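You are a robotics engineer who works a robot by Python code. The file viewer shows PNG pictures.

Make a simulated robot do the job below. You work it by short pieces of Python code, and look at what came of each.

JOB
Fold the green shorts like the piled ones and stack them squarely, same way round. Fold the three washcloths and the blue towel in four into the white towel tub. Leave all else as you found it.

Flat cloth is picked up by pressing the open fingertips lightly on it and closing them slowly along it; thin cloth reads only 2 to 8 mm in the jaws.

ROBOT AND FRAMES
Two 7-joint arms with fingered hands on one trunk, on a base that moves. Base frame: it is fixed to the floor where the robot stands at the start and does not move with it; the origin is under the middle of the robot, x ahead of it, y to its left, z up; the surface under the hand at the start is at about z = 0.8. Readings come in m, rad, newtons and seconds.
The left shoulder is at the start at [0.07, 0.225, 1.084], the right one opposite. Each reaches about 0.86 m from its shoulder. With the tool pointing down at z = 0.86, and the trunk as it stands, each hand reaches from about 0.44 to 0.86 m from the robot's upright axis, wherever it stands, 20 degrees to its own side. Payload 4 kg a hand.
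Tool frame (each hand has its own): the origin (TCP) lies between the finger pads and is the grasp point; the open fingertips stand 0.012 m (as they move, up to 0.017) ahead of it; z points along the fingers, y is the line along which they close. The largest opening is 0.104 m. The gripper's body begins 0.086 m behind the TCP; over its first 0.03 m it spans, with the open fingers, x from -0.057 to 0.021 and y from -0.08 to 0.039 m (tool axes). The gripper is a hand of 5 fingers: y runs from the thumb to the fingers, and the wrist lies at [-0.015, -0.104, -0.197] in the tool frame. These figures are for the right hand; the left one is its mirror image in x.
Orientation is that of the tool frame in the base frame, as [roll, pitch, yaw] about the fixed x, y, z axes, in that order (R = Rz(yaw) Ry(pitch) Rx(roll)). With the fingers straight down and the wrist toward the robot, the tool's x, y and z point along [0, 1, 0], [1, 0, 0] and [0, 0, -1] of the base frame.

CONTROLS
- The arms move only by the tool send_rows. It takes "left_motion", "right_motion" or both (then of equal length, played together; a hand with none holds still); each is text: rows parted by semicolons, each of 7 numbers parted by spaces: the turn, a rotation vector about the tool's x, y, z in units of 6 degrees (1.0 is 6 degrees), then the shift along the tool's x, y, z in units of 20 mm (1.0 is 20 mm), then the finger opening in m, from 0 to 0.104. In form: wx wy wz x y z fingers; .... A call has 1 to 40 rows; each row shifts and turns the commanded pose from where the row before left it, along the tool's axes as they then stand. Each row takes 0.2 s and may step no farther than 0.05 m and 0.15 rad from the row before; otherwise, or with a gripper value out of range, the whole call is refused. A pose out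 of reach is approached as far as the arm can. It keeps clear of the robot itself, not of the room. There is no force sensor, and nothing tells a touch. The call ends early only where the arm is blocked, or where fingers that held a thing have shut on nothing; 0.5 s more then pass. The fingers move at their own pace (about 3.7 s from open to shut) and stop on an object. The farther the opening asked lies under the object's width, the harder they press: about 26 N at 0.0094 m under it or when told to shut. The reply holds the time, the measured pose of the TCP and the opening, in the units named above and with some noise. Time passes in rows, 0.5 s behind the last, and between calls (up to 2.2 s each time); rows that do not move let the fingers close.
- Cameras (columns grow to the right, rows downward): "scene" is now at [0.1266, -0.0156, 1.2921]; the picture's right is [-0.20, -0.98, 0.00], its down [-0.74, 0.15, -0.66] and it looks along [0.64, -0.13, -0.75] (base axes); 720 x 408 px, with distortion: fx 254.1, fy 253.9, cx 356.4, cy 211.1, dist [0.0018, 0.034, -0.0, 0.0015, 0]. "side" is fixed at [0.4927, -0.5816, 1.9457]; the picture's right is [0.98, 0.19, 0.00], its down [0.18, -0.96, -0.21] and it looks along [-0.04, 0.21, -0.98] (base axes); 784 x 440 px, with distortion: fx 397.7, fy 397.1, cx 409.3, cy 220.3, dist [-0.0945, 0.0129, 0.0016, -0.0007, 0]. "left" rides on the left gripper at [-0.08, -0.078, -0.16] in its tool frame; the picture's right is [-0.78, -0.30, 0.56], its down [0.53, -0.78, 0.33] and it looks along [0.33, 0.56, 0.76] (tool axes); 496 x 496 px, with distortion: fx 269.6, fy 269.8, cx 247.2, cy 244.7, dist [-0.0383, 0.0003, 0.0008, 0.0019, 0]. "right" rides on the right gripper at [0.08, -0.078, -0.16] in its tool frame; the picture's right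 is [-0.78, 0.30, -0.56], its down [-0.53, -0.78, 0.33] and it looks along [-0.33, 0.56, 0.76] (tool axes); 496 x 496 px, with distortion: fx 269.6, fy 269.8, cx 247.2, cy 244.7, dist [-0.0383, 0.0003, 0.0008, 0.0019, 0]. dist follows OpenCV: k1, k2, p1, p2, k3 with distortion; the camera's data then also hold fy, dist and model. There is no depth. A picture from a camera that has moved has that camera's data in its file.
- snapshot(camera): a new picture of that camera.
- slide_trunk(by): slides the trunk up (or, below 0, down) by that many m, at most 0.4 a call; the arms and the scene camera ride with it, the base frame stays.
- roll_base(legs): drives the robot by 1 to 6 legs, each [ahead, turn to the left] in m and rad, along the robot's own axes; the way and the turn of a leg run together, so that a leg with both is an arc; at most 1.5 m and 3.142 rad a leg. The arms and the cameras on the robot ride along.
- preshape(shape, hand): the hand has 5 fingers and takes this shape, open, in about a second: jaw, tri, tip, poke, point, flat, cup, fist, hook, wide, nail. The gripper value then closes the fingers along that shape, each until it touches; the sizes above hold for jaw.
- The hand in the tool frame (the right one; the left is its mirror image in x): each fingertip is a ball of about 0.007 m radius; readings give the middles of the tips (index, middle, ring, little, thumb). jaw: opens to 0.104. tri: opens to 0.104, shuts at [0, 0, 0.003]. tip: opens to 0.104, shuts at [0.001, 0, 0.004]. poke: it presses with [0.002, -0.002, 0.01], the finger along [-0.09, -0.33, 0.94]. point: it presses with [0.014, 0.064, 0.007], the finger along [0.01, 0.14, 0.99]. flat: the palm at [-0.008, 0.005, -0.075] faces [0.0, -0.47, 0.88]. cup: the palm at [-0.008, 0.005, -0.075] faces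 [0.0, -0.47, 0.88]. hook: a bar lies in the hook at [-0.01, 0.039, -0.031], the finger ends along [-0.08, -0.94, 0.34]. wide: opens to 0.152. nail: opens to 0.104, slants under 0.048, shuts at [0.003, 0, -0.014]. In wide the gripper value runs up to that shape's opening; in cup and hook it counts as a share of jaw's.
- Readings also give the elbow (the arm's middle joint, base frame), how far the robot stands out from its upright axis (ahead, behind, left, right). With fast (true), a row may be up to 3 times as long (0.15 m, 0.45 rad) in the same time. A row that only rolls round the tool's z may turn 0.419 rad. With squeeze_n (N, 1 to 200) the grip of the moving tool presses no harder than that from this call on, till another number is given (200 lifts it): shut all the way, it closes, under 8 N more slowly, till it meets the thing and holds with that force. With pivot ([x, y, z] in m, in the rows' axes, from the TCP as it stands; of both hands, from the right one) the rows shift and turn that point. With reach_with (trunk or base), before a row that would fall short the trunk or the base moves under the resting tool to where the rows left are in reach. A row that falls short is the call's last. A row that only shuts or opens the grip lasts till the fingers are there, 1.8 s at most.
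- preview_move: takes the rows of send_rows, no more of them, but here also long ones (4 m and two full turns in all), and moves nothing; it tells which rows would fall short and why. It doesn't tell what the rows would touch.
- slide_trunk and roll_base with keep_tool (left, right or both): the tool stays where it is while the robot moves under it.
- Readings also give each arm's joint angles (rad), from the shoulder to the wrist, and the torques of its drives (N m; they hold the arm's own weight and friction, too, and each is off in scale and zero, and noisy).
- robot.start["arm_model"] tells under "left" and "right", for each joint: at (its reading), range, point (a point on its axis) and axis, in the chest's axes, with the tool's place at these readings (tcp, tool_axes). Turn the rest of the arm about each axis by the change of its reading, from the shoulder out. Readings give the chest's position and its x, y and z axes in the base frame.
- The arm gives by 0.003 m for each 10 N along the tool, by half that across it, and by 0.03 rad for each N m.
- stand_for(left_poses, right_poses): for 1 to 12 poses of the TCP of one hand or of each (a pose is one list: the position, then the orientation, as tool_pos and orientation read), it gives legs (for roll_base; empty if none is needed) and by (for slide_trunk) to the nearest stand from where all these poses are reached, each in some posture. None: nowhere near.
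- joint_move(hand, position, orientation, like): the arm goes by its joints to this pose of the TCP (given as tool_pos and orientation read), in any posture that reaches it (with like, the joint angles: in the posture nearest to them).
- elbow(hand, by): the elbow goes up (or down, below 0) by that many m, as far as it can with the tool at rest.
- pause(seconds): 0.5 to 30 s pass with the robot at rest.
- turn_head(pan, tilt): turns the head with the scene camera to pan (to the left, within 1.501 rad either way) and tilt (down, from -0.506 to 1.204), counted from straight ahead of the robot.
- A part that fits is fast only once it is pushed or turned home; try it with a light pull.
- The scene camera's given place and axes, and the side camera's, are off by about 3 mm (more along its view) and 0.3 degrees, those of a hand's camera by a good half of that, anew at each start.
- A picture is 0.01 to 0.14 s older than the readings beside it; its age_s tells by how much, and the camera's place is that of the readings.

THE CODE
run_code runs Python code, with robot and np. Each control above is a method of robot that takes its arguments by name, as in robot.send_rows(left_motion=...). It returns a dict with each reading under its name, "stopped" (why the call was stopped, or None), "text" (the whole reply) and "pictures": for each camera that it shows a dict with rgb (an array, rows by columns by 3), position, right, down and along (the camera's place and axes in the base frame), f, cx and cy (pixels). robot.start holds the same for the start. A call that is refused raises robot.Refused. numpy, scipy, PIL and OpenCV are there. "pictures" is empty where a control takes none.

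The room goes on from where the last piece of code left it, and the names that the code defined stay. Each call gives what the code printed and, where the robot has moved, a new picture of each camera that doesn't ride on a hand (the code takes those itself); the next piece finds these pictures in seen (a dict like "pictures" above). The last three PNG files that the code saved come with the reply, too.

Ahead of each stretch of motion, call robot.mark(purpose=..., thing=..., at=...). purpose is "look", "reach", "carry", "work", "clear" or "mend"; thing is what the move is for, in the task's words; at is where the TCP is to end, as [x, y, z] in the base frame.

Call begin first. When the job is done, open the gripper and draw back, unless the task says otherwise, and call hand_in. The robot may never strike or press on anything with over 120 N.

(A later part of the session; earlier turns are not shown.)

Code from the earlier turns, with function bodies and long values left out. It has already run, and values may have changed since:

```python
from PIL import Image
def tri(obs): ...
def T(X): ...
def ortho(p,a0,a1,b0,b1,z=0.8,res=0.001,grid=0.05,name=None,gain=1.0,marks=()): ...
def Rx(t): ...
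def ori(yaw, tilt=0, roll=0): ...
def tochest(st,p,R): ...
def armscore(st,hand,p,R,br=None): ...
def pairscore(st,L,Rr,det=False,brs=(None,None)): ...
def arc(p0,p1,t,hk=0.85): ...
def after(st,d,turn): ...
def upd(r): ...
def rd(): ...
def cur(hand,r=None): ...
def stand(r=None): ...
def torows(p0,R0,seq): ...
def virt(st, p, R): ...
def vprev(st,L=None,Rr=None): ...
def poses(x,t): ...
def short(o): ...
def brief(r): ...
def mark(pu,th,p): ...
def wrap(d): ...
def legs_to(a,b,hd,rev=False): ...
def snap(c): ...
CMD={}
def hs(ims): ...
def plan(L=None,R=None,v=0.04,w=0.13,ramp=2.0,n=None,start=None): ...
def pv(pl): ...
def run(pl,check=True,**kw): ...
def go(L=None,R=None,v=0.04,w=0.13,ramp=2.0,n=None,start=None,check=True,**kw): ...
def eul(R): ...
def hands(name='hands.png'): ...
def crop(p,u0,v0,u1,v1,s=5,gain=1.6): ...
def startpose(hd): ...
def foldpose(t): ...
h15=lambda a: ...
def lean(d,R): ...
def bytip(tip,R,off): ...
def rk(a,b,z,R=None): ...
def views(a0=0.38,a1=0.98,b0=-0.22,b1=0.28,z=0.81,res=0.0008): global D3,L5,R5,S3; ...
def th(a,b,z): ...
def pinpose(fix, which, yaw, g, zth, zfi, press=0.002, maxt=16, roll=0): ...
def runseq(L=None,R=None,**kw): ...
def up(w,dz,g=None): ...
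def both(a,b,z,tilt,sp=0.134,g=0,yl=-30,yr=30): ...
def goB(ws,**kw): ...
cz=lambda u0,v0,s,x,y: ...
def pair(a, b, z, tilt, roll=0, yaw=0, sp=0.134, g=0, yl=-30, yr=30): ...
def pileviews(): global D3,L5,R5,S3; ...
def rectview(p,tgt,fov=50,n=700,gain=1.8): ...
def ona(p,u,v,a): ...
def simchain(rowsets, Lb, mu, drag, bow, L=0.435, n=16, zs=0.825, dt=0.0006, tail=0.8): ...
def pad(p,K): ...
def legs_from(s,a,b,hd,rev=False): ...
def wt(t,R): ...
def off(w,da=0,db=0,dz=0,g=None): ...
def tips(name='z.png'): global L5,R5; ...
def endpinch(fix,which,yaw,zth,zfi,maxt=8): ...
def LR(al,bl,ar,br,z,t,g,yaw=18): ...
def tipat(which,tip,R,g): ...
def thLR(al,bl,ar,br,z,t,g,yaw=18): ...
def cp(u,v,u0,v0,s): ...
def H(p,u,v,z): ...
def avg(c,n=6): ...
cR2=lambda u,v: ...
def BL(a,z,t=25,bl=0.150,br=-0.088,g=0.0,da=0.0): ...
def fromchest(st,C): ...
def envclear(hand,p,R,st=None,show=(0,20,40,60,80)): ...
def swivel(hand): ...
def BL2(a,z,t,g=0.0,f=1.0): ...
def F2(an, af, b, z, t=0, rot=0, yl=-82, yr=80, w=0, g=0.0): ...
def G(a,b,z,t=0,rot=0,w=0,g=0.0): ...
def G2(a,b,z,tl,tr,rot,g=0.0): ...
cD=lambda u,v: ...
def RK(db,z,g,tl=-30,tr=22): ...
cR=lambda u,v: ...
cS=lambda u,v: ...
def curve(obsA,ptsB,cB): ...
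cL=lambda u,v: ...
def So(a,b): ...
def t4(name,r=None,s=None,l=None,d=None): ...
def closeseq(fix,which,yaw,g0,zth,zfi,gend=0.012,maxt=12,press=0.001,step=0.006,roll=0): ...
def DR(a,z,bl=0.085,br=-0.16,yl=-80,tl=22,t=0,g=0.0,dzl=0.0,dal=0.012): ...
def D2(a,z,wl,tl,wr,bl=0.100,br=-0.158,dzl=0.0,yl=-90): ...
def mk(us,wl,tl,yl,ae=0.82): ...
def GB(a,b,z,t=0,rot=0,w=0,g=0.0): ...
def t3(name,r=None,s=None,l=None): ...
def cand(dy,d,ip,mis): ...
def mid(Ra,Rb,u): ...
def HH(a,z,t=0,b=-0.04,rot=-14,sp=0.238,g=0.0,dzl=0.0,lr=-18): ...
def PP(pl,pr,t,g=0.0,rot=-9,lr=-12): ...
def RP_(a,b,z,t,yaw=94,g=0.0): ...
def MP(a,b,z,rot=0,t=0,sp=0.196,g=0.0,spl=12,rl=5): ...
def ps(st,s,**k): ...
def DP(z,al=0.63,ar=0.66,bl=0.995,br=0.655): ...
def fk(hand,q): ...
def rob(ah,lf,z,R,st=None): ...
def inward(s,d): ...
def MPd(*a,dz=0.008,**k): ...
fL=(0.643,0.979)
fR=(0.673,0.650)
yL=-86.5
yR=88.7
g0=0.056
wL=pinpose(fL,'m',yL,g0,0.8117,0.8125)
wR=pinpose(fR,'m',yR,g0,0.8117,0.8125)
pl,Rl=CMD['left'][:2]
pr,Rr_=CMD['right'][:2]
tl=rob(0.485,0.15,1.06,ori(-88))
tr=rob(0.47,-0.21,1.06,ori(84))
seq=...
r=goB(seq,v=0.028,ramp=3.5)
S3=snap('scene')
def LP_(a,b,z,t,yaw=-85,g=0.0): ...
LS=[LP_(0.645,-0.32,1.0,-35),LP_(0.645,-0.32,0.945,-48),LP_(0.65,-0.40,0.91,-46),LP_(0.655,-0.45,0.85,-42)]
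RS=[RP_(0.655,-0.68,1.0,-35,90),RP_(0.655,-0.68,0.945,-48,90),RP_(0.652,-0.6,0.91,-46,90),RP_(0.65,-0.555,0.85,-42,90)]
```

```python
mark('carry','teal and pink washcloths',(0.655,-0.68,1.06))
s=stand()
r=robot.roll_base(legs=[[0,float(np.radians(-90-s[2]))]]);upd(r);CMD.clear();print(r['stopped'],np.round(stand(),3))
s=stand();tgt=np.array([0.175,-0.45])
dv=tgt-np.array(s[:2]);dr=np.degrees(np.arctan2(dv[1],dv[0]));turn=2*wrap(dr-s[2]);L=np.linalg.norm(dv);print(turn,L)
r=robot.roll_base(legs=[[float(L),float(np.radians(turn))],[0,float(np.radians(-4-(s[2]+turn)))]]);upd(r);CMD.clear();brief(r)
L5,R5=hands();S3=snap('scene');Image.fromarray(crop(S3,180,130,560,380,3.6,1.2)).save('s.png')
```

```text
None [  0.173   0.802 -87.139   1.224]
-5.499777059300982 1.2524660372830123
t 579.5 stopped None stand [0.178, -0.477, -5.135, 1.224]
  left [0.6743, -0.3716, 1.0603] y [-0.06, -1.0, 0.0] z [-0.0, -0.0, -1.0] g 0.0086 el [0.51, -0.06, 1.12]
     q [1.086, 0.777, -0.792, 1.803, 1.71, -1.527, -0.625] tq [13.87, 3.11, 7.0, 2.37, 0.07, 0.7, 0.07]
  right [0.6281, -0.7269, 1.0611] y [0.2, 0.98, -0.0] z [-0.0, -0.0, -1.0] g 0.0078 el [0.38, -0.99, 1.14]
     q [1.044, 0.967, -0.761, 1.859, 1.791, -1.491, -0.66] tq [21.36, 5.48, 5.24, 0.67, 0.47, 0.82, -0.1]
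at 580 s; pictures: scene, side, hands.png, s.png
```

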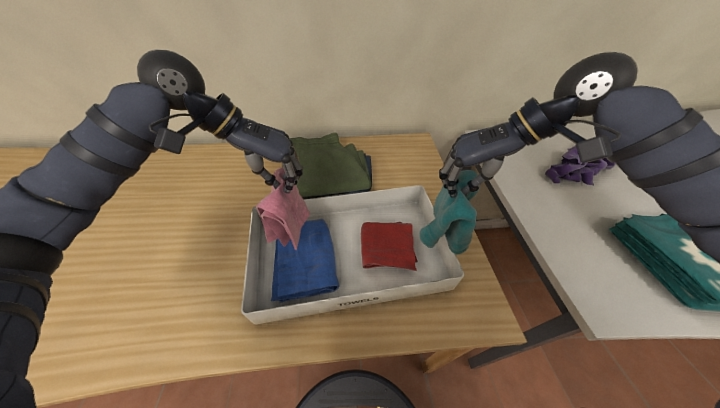

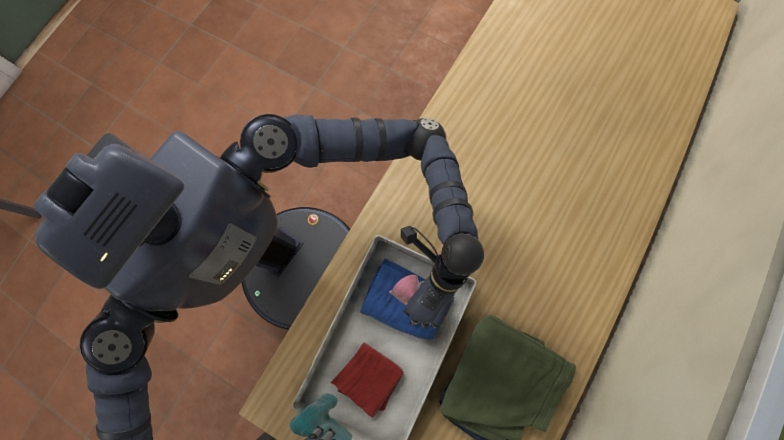

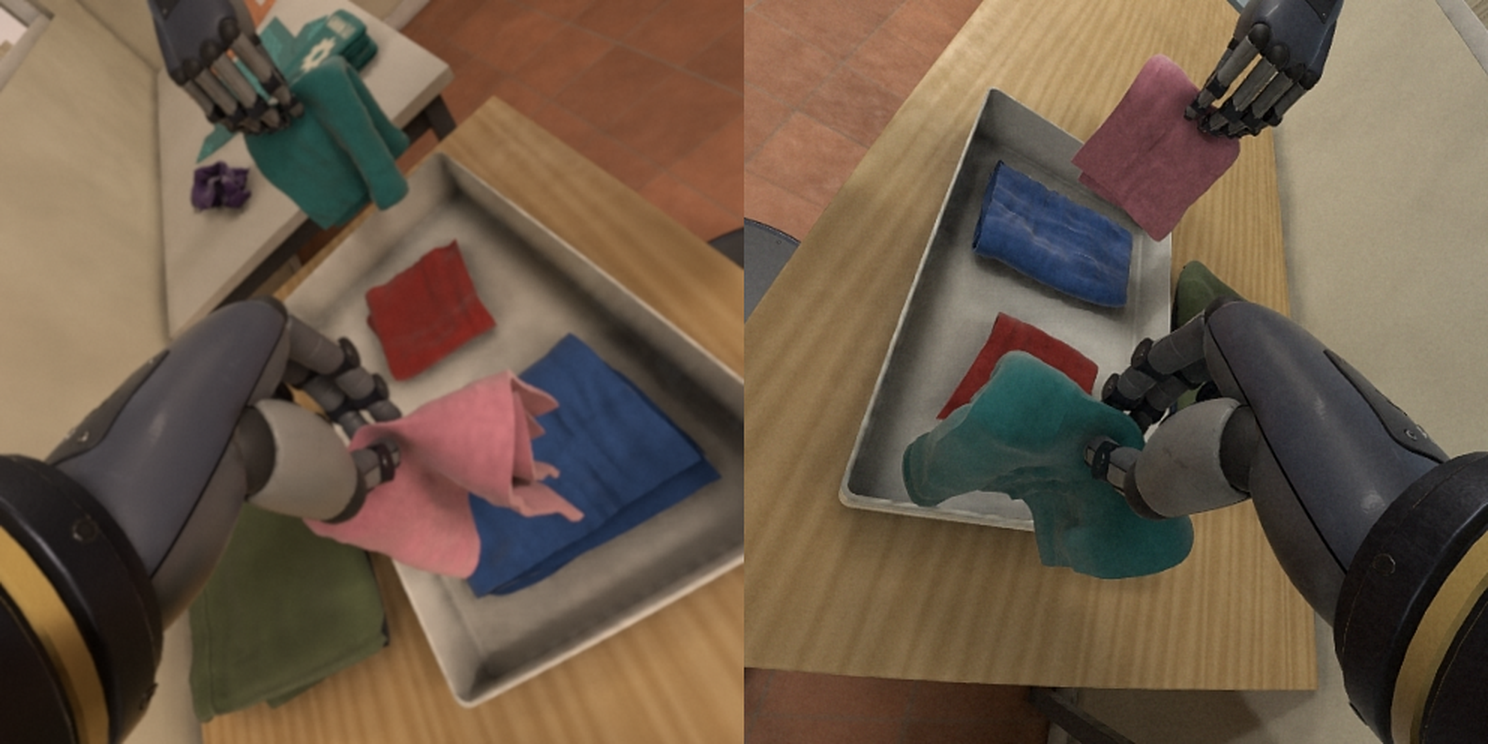

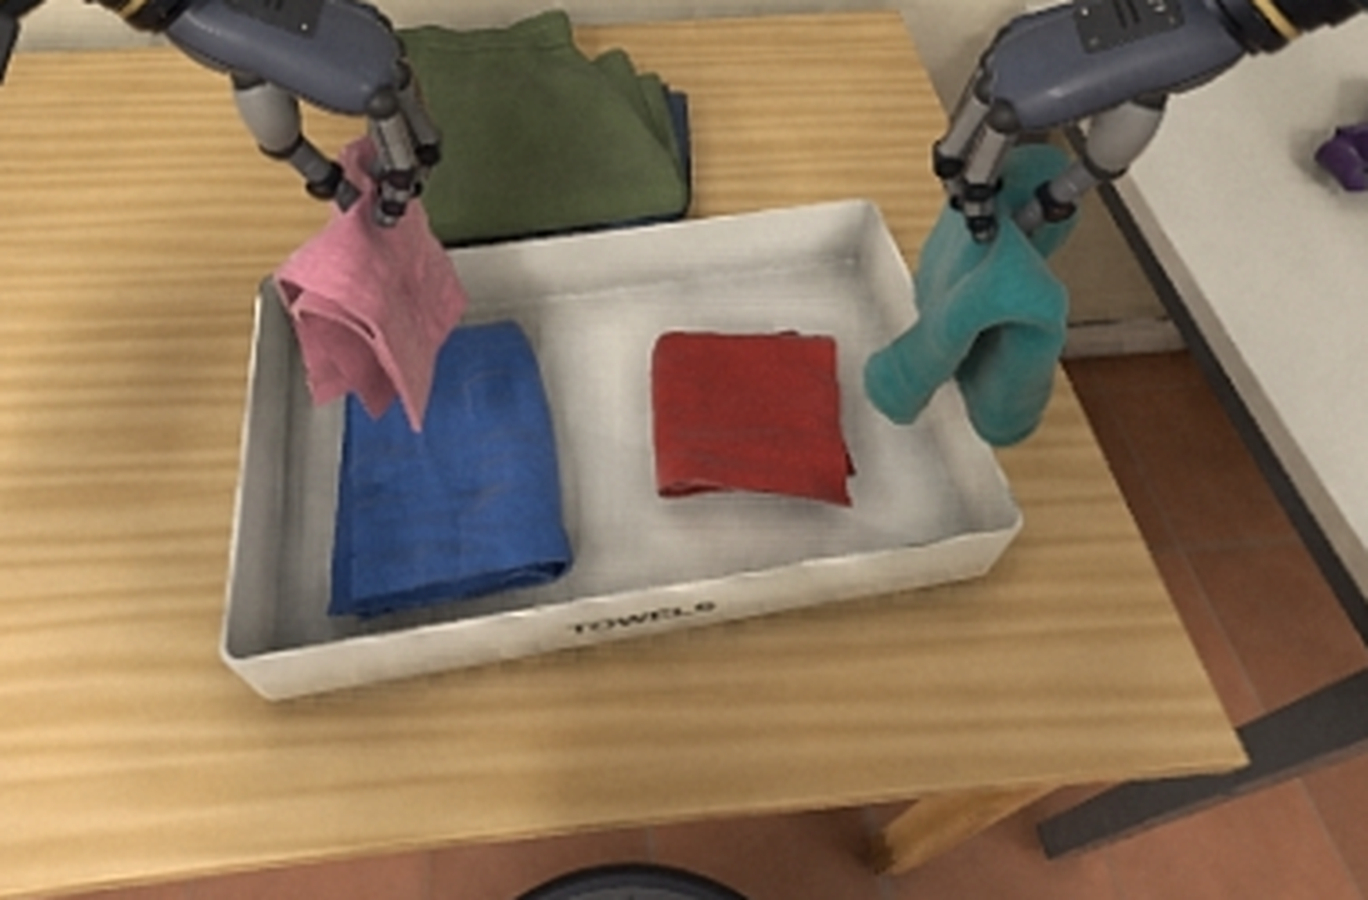

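```python
D3=snap('side')
def tp(name,l=None,r=None,s=None):
    o=[]
    if l:o.append((L5,l[0]/1.5,l[1]/1.5))
    if r:o.append((R5,(r[0]-744)/1.5,r[1]/1.5))
    if s:o.append((S3,*cp(*s,180,130,3.6)))
    X,e=tri(o);print(name,T(X).round(3),e)
tp('blue near crease',(571,334),(976,250),(571,560))
tp('blue near top corner',(702,458),(1003,165),(352,597))
tp('blue far crease',None,(1126,305),(518,323))
tp('red near crease',(495,325),(1000,313),(658,490))
tp('red near top corner',(457,241),(937,416),(850,505))
tp('red far crease',(395,379),None,(658,337))
tp('red far corner',(366,292),None,(834,337))
mark('carry','pink washcloth',(0.655,-0.45,0.85))
r=go(L=[LP_(0.66,-0.34,1.03,-22,-88),LP_(0.645,-0.322,0.978,-47,-85)],w=0.11,ramp=2.5)
L5,R5=hands();S3=snap('scene');Image.fromarray(crop(S3,200,150,440,330,5,1.2)).save('s.png')
```

```text
blue near crease [ 0.552 -0.469  0.823] [array([-0.2,  1.7]), array([-1.3, -1.4]), array([ 1. , -0.6])]
blue near top corner [ 0.54  -0.322  0.824] [array([-0.4,  2.1]), array([-1.6, -1.2]), array([ 0.9, -0.9])]
blue far crease [ 0.765 -0.432  0.816] [array([-1.4,  0.1]), array([-0.2, -1. ])]
red near crease [ 0.602 -0.533  0.818] [array([0.4, 0.6]), array([-1.4, -0.3]), array([ 0.2, -1. ])]
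red near top corner [ 0.577 -0.669  0.818] [array([-0.1,  0.6]), array([-1.6, -0.4]), array([ 0.1, -0.7])]
red far crease [ 0.73  -0.547  0.828] [array([1.3, 0.1]), array([ 0.3, -0.7])]
red far corner [ 0.709 -0.684  0.838] [array([0.6, 0.1]), array([ 0.1, -0.4])]
t 584.2 stopped None stand [0.178, -0.477, -5.143, 1.224]
  left [0.6449, -0.3222, 0.9778] y [0.06, -0.68, -0.73] z [-0.06, 0.73, -0.68] g 0.005 el [0.56, -0.1, 1.18]
     q [1.389, 0.639, -1.45, 1.833, 1.396, -1.791, -0.218] tq [15.02, 0.01, 7.06, 1.09, -0.45, -0.18, 0.09]
  right [0.628, -0.7272, 1.0611] y [0.2, 0.98, -0.0] z [-0.0, -0.0, -1.0] g 0.0078 el [0.38, -0.99, 1.14]
     q [1.044, 0.967, -0.761, 1.859, 1.791, -1.491, -0.66] tq [20.56, 5.73, 5.36, 0.93, 0.49, 0.85, -0.07]
   err left [-0.1, -0.2, -0.2] mm 0.03 deg
at 585 s; pictures: scene, side, hands.png, s.png
```

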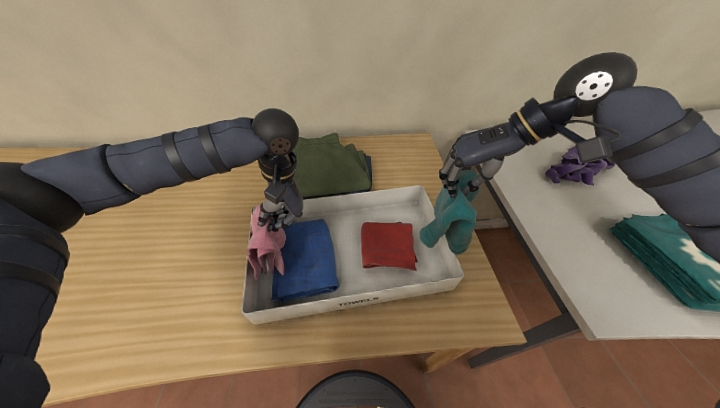

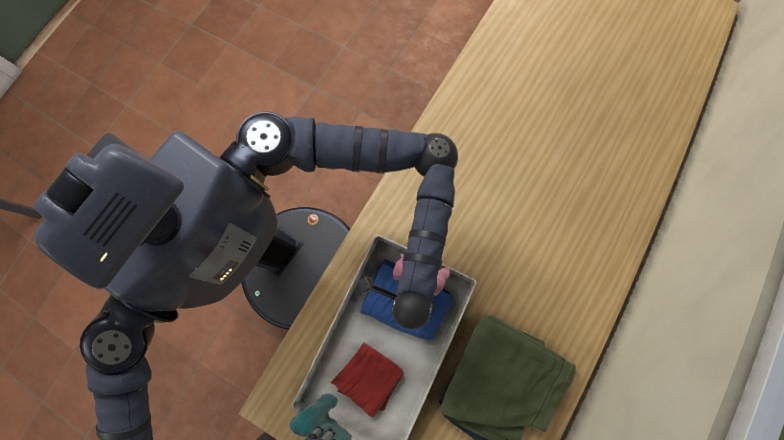

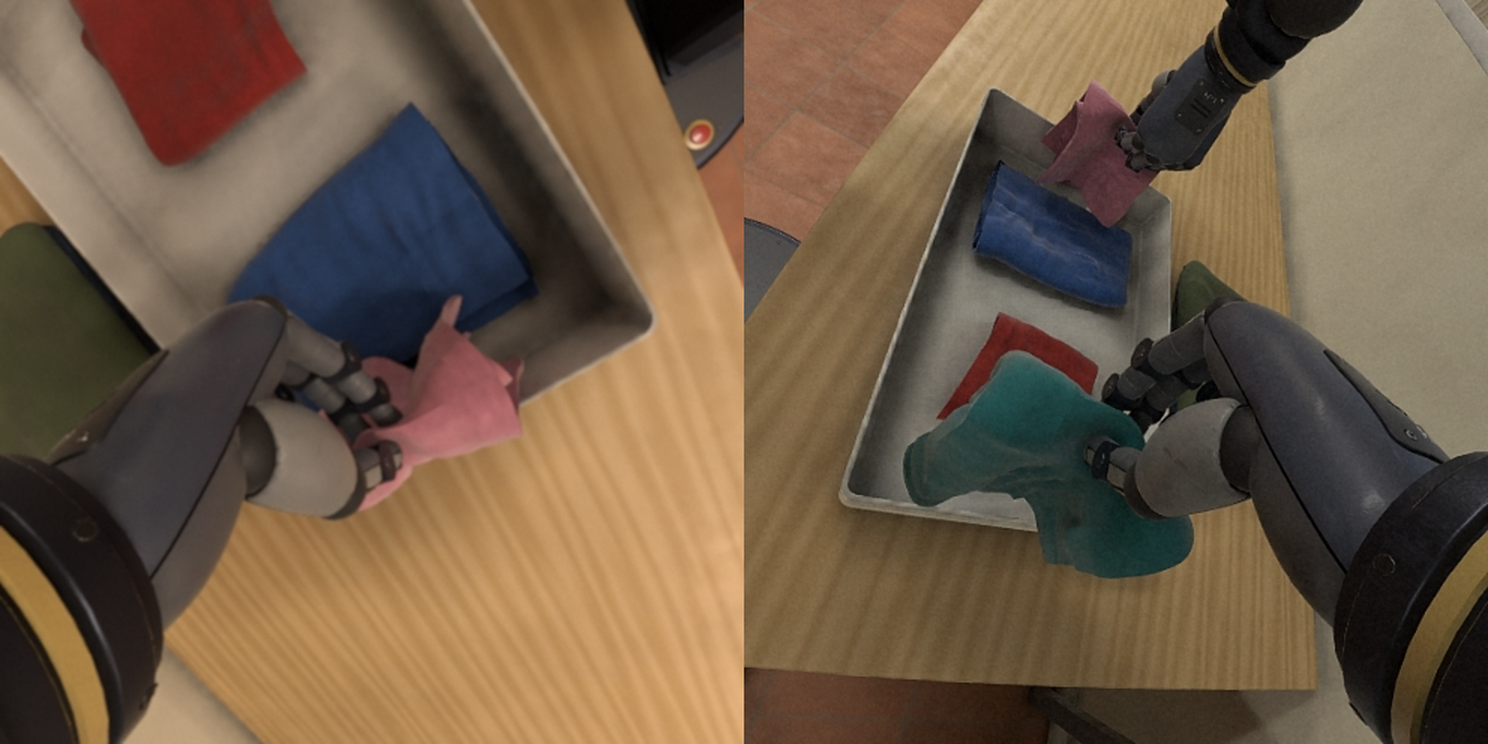

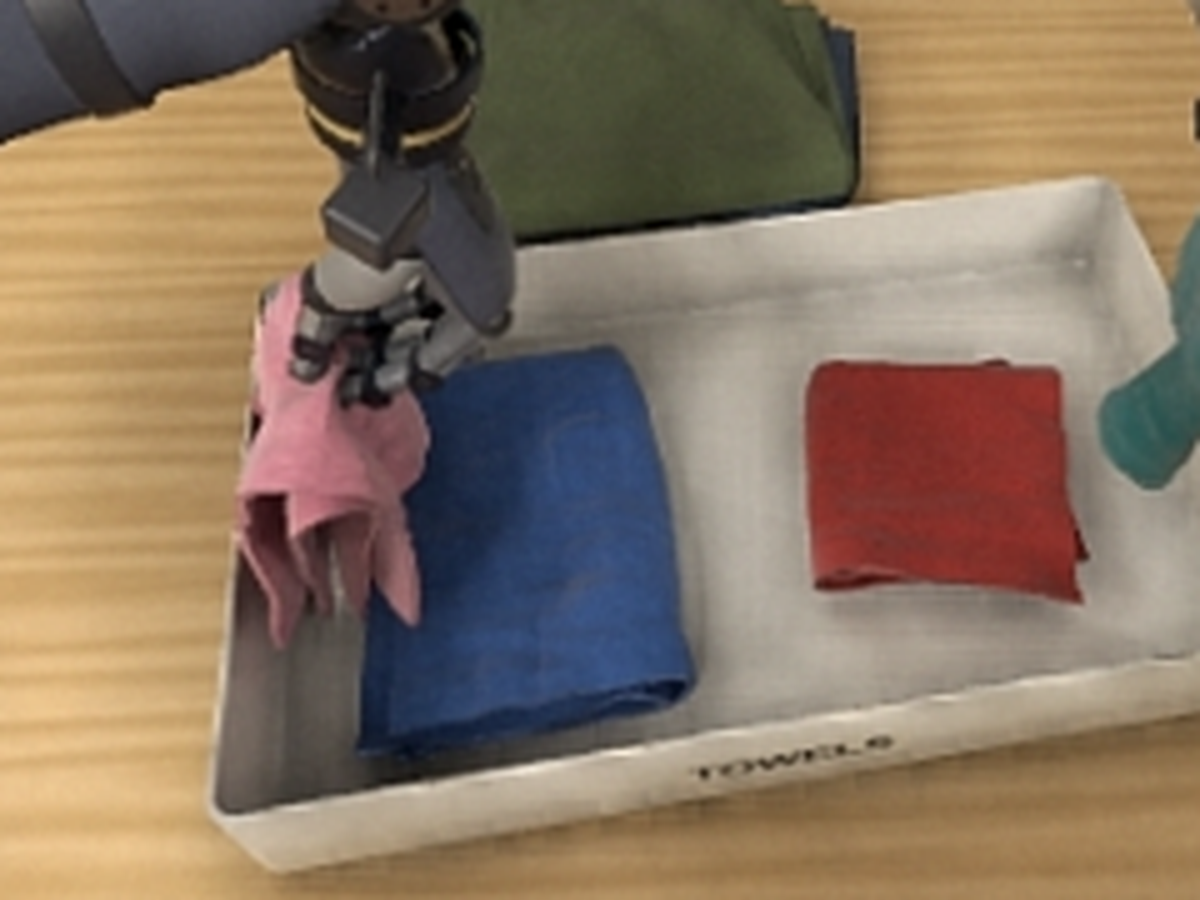

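```python
def tp(name,l=None,r=None,s=None):
    o=[]
    if l:o.append((L5,l[0]/1.5,l[1]/1.5))
    if r:o.append((R5,(r[0]-744)/1.5,r[1]/1.5))
    if s:o.append((S3,*cp(*s,200,150,5)))
    X,e=tri(o);print(name,T(X).round(3),e)
tp('lead near',(458,296),(1038,182),(414,625))
tp('trail near',(522,361),(1042,140),(280,647))
tp('lead far',(372,357),(1106,226),(428,440))
Image.fromarray(hs([crop(L5,200,180,370,350,4.2,1.4),crop(R5,180,40,300,170,5.5,1.9)])).save('z.png')
```

```text
lead near [ 0.588 -0.334  0.838] [array([1.9, 2.9]), array([-1.9, -0.1]), array([ 1.3, -1.6])]
trail near [ 0.572 -0.274  0.854] [array([-0.3,  1.6]), array([-1.1, -0.3]), array([ 0.5, -0.5])]
lead far [ 0.69  -0.33   0.834] [array([-12.1,   6.4]), array([-5.3, -3.2]), array([0.5, 1.5])]
at 585 s; pictures: z.png
```

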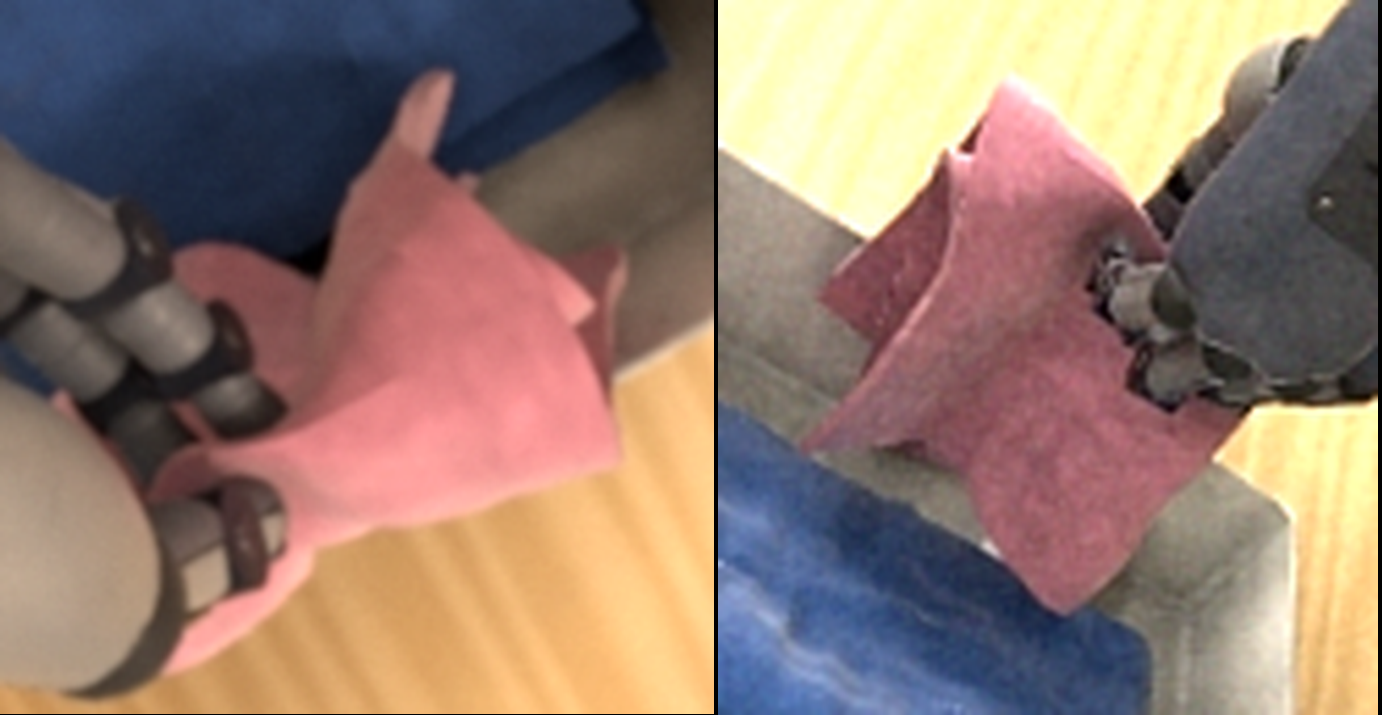

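```python
Lw=[LP_(0.652,-0.315,0.972,-48),LP_(0.653,-0.318,0.958,-49),LP_(0.656,-0.357,0.948,-48),LP_(0.659,-0.402,0.917,-46)]
rest=[LP_(0.661,-0.436,0.88,-44),LP_(0.662,-0.452,0.85,-42)]
print(pv(plan(L=Lw+rest)))
r=go(L=Lw,v=0.018)
L5,R5=hands();S3=snap('scene');Image.fromarray(crop(S3,200,150,440,330,5,1.2)).save('s.png')
```

```text
(8, ['every row is in reach'])
t 587.6 stopped None stand [0.178, -0.477, -5.143, 1.224]
  left [0.6586, -0.4015, 0.9171] y [0.06, -0.69, -0.72] z [-0.06, 0.72, -0.69] g 0.005 el [0.58, -0.18, 1.14]
     q [1.297, 0.4, -1.494, 1.614, 1.288, -1.705, -0.187] tq [15.93, -1.04, 7.54, 1.83, -0.38, -0.11, -0.01]
  right [0.6279, -0.727, 1.0612] y [0.2, 0.98, -0.0] z [-0.0, -0.0, -1.0] g 0.0078 el [0.38, -0.99, 1.14]
     q [1.044, 0.967, -0.761, 1.859, 1.791, -1.491, -0.66] tq [20.09, 5.28, 5.47, 1.04, 0.44, 0.95, -0.17]
   err left [-0.4, 0.5, 0.1] mm 0.09 deg
at 588 s; pictures: scene, side, hands.png, s.png
```

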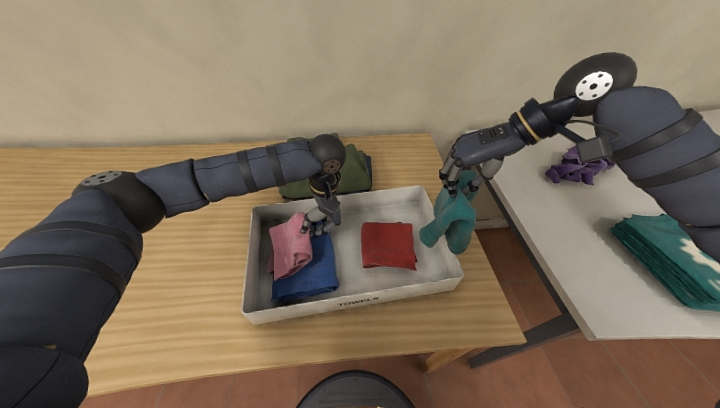

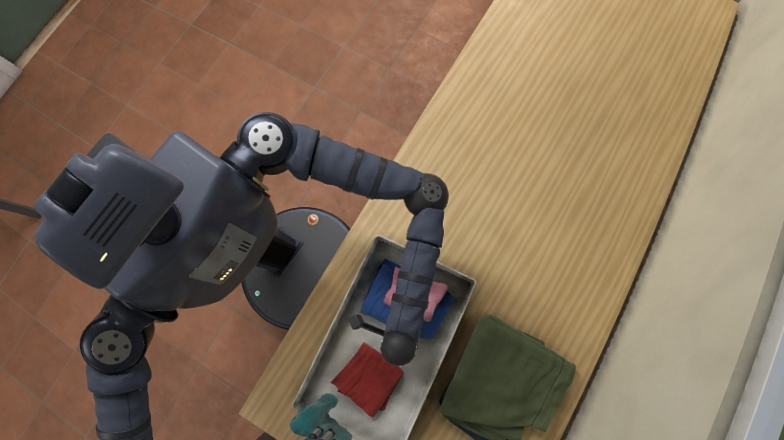

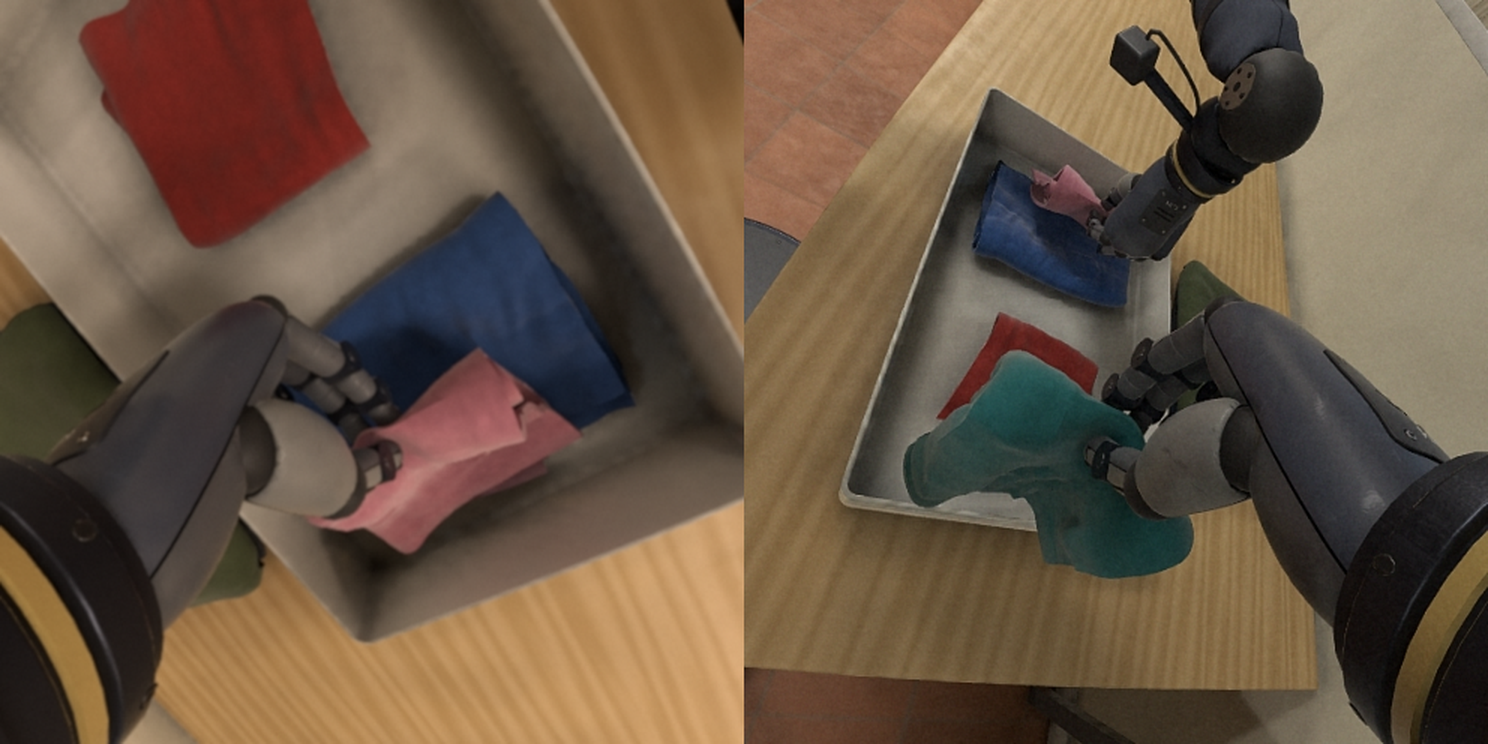

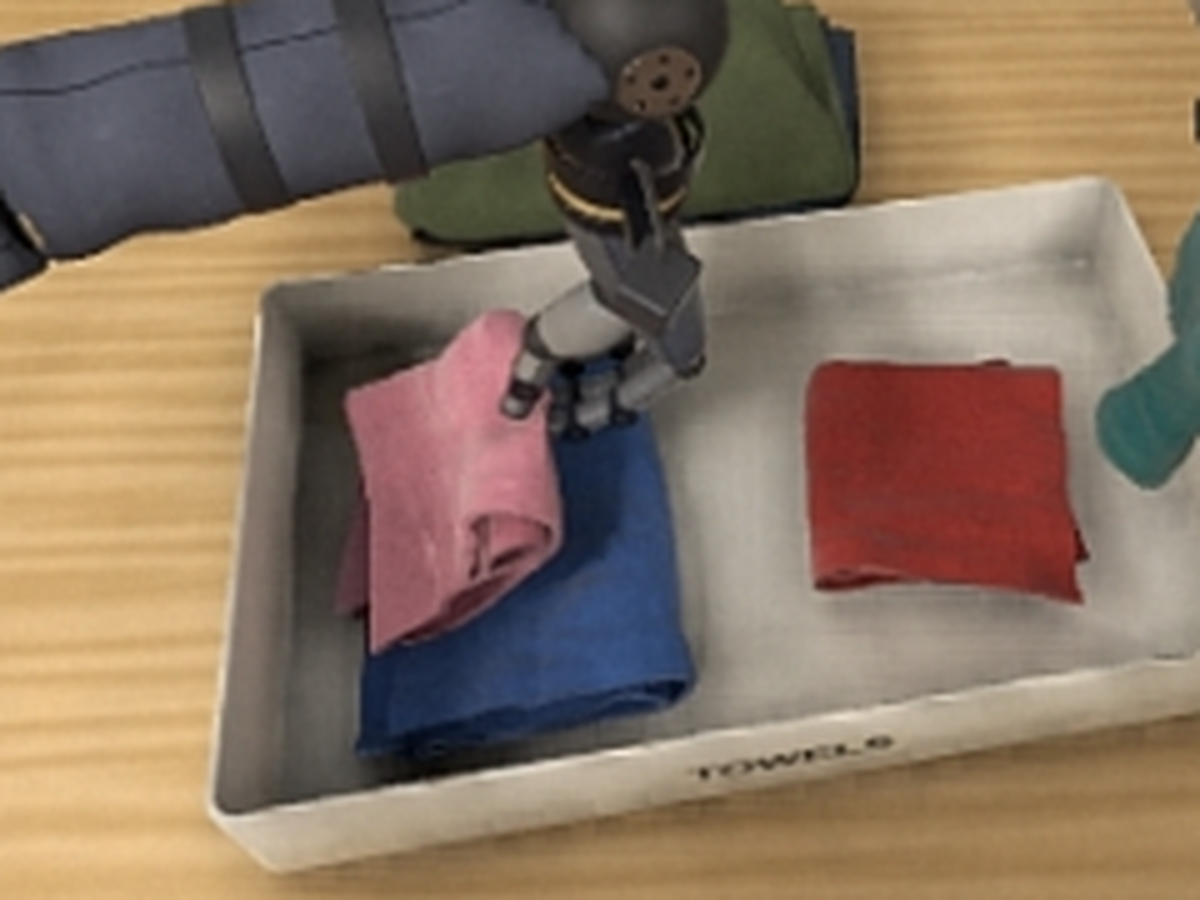

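```python
r=go(L=[LP_(0.661,-0.437,0.882,-44),LP_(0.662,-0.455,0.85,-42)],v=0.018)
L5,R5=hands();S3=snap('scene');Image.fromarray(crop(S3,200,150,440,330,5,1.2)).save('s.png')
```

```text
t 589.9 stopped None stand [0.178, -0.477, -5.143, 1.223]
  left [0.6615, -0.4553, 0.8504] y [0.07, -0.74, -0.67] z [-0.06, 0.67, -0.74] g 0.0048 el [0.58, -0.22, 1.11]
     q [1.208, 0.265, -1.546, 1.443, 1.211, -1.546, -0.195] tq [16.18, -0.57, 6.93, 2.73, -0.34, 0.23, 0.12]
  right [0.628, -0.7272, 1.0612] y [0.2, 0.98, -0.0] z [-0.0, -0.0, -1.0] g 0.0078 el [0.38, -0.99, 1.14]
     q [1.045, 0.967, -0.761, 1.857, 1.791, -1.492, -0.66] tq [19.86, 5.26, 5.43, 1.1, 0.4, 0.91, -0.14]
   err left [-0.5, -0.3, 0.4] mm 0.31 deg
at 590 s; pictures: scene, side, hands.png, s.png
```

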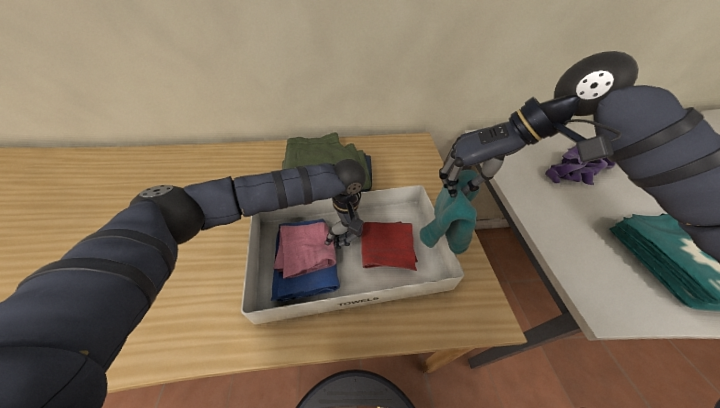

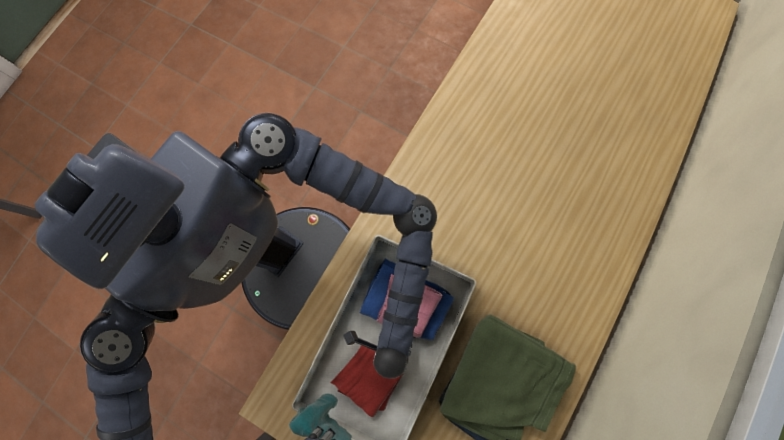

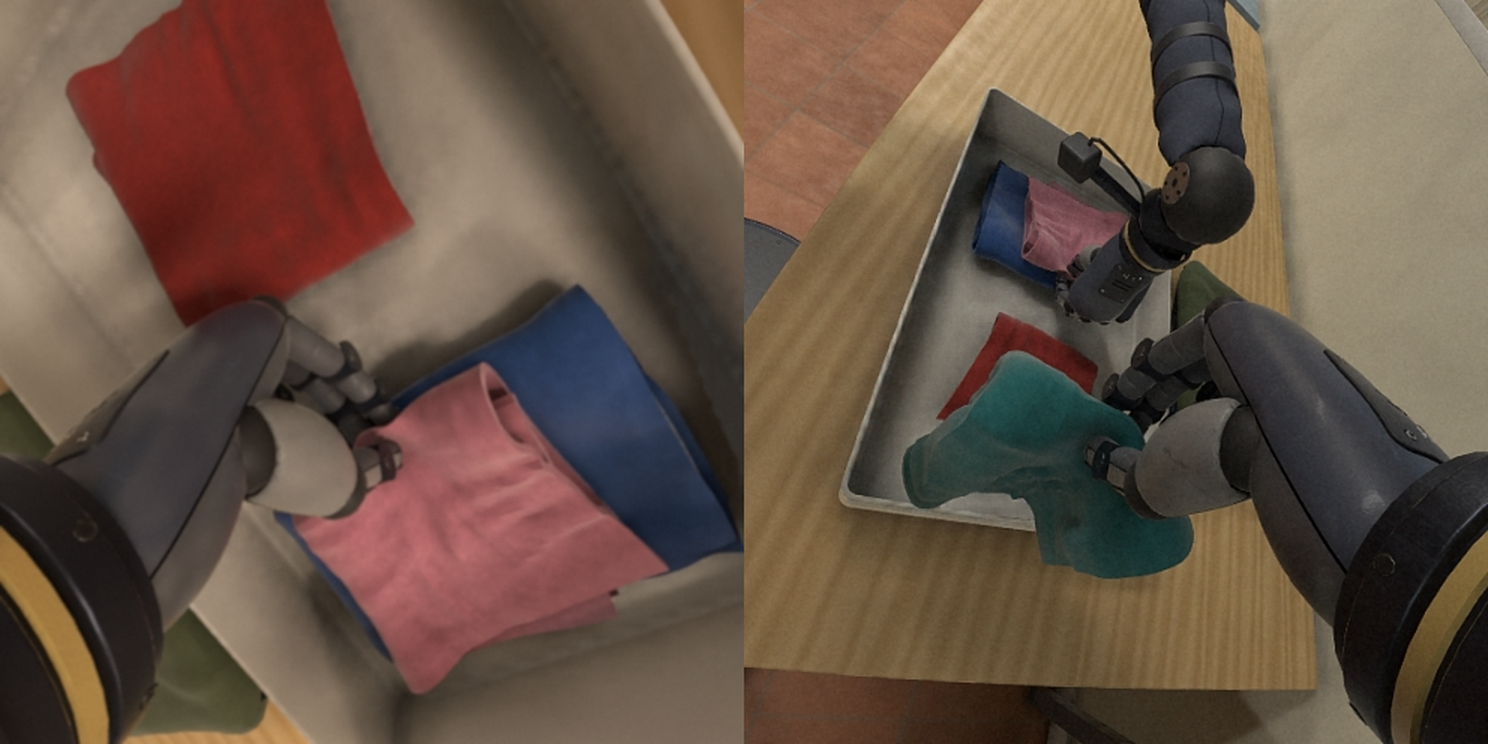

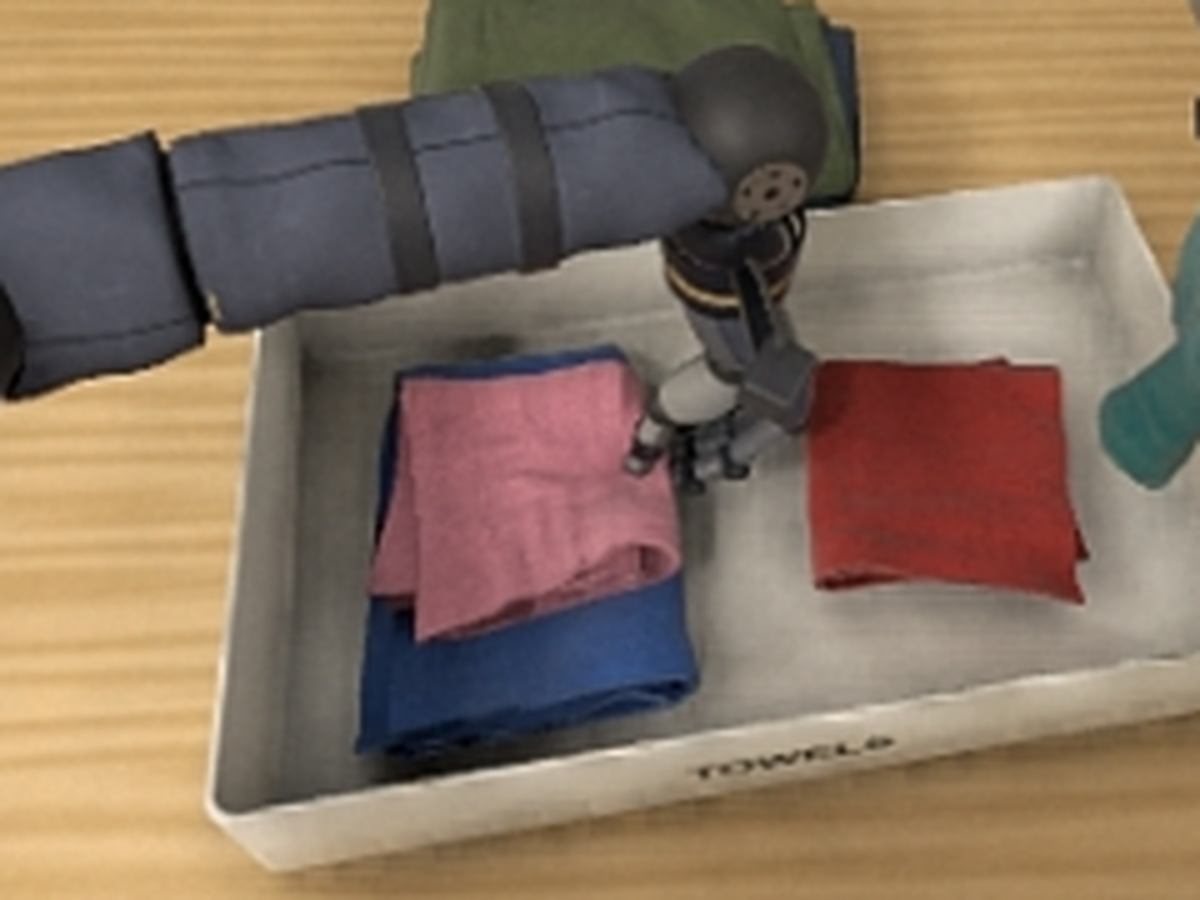

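```python
p,R_,_=CMD['left'];g=0.036
mark('clear','pink washcloth',(0.62,-0.22,1.0))
r=runseq(L=[(p+[0,0,0.001*k],R_,g) for k in (1,2,2,2)])
r=go(L=[(p+[0.002,-0.024,0.018],R_,g),(p+[0.003,-0.036,0.07],ori(-83,-30),0.045)],v=0.03,ramp=1.5)
mark('carry','teal washcloth',(0.65,-0.555,0.85))
r=go(L=[((0.65,-0.40,0.99),ori(-72,-10),0.05),((0.62,-0.22,1.0),ori(-55,4),0.05)],R=[RP_(0.64,-0.705,1.04,-20,84),RP_(0.652,-0.68,0.99,-48,90)],w=0.11,ramp=2)
L5,R5=hands();S3=snap('scene');Image.fromarray(crop(S3,240,150,480,330,5,1.2)).save('s.png')
```

```text
t 591.6 stopped None stand [0.178, -0.477, -5.143, 1.223]
  left [0.6619, -0.4554, 0.8519] y [0.07, -0.74, -0.67] z [-0.06, 0.67, -0.74] g 0.0372 el [0.58, -0.22, 1.11]
     q [1.211, 0.265, -1.545, 1.445, 1.213, -1.546, -0.195] tq [16.33, -0.59, 7.38, 2.82, -0.29, 0.05, 0.18]
  right [0.6279, -0.7273, 1.0611] y [0.2, 0.98, -0.0] z [-0.0, -0.0, -1.0] g 0.0078 el [0.38, -0.99, 1.14]
     q [1.045, 0.967, -0.761, 1.857, 1.791, -1.492, -0.66] tq [20.08, 5.01, 5.52, 0.71, 0.44, 0.88, -0.04]
   err left [-0.1, -0.4, -0.1] mm 0.26 deg
t 593.1 stopped None stand [0.178, -0.477, -5.148, 1.223]
  left [0.665, -0.4911, 0.9205] y [0.11, -0.86, -0.5] z [-0.06, 0.49, -0.87] g 0.0456 el [0.58, -0.2, 1.13]
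     q [1.255, 0.314, -1.391, 1.566, 1.285, -1.522, -0.147] tq [16.85, -0.71, 6.93, 2.26, -0.3, 0.26, 0.07]
  right [0.6279, -0.7273, 1.0611] y [0.2, 0.98, -0.0] z [-0.0, -0.0, -1.0] g 0.0078 el [0.38, -0.99, 1.14]
     q [1.045, 0.967, -0.761, 1.857, 1.792, -1.492, -0.66] tq [20.53, 5.51, 5.31, 0.79, 0.41, 0.81, -0.06]
   err left [0.0, -0.1, 0.5] mm 0.21 deg
t 595.7 stopped None stand [0.178, -0.477, -5.153, 1.224]
  left [0.6201, -0.2196, 1.0007] y [0.57, -0.82, 0.07] z [0.04, -0.06, -1.0] g 0.0488 el [0.31, 0.07, 1.22]
     q [0.894, 1.581, -1.016, 2.183, 1.751, -0.78, -0.377] tq [6.18, 6.61, 7.16, 0.86, -0.09, 0.78, 0.06]
  right [0.6528, -0.6799, 0.99] y [0.0, 0.67, -0.74] z [0.0, -0.74, -0.67] g 0.0068 el [0.51, -0.87, 1.19]
     q [1.438, 0.492, -1.471, 1.703, 1.368, -1.792, -0.471] tq [25.53, 2.08, 5.81, 0.61, 0.07, 0.12, -0.09]
   err left [0.1, 0.4, 0.7] mm 0.24 deg
   err right [0.8, 0.1, -0.0] mm 0.31 deg
at 597 s; pictures: scene, side, hands.png, s.png
```

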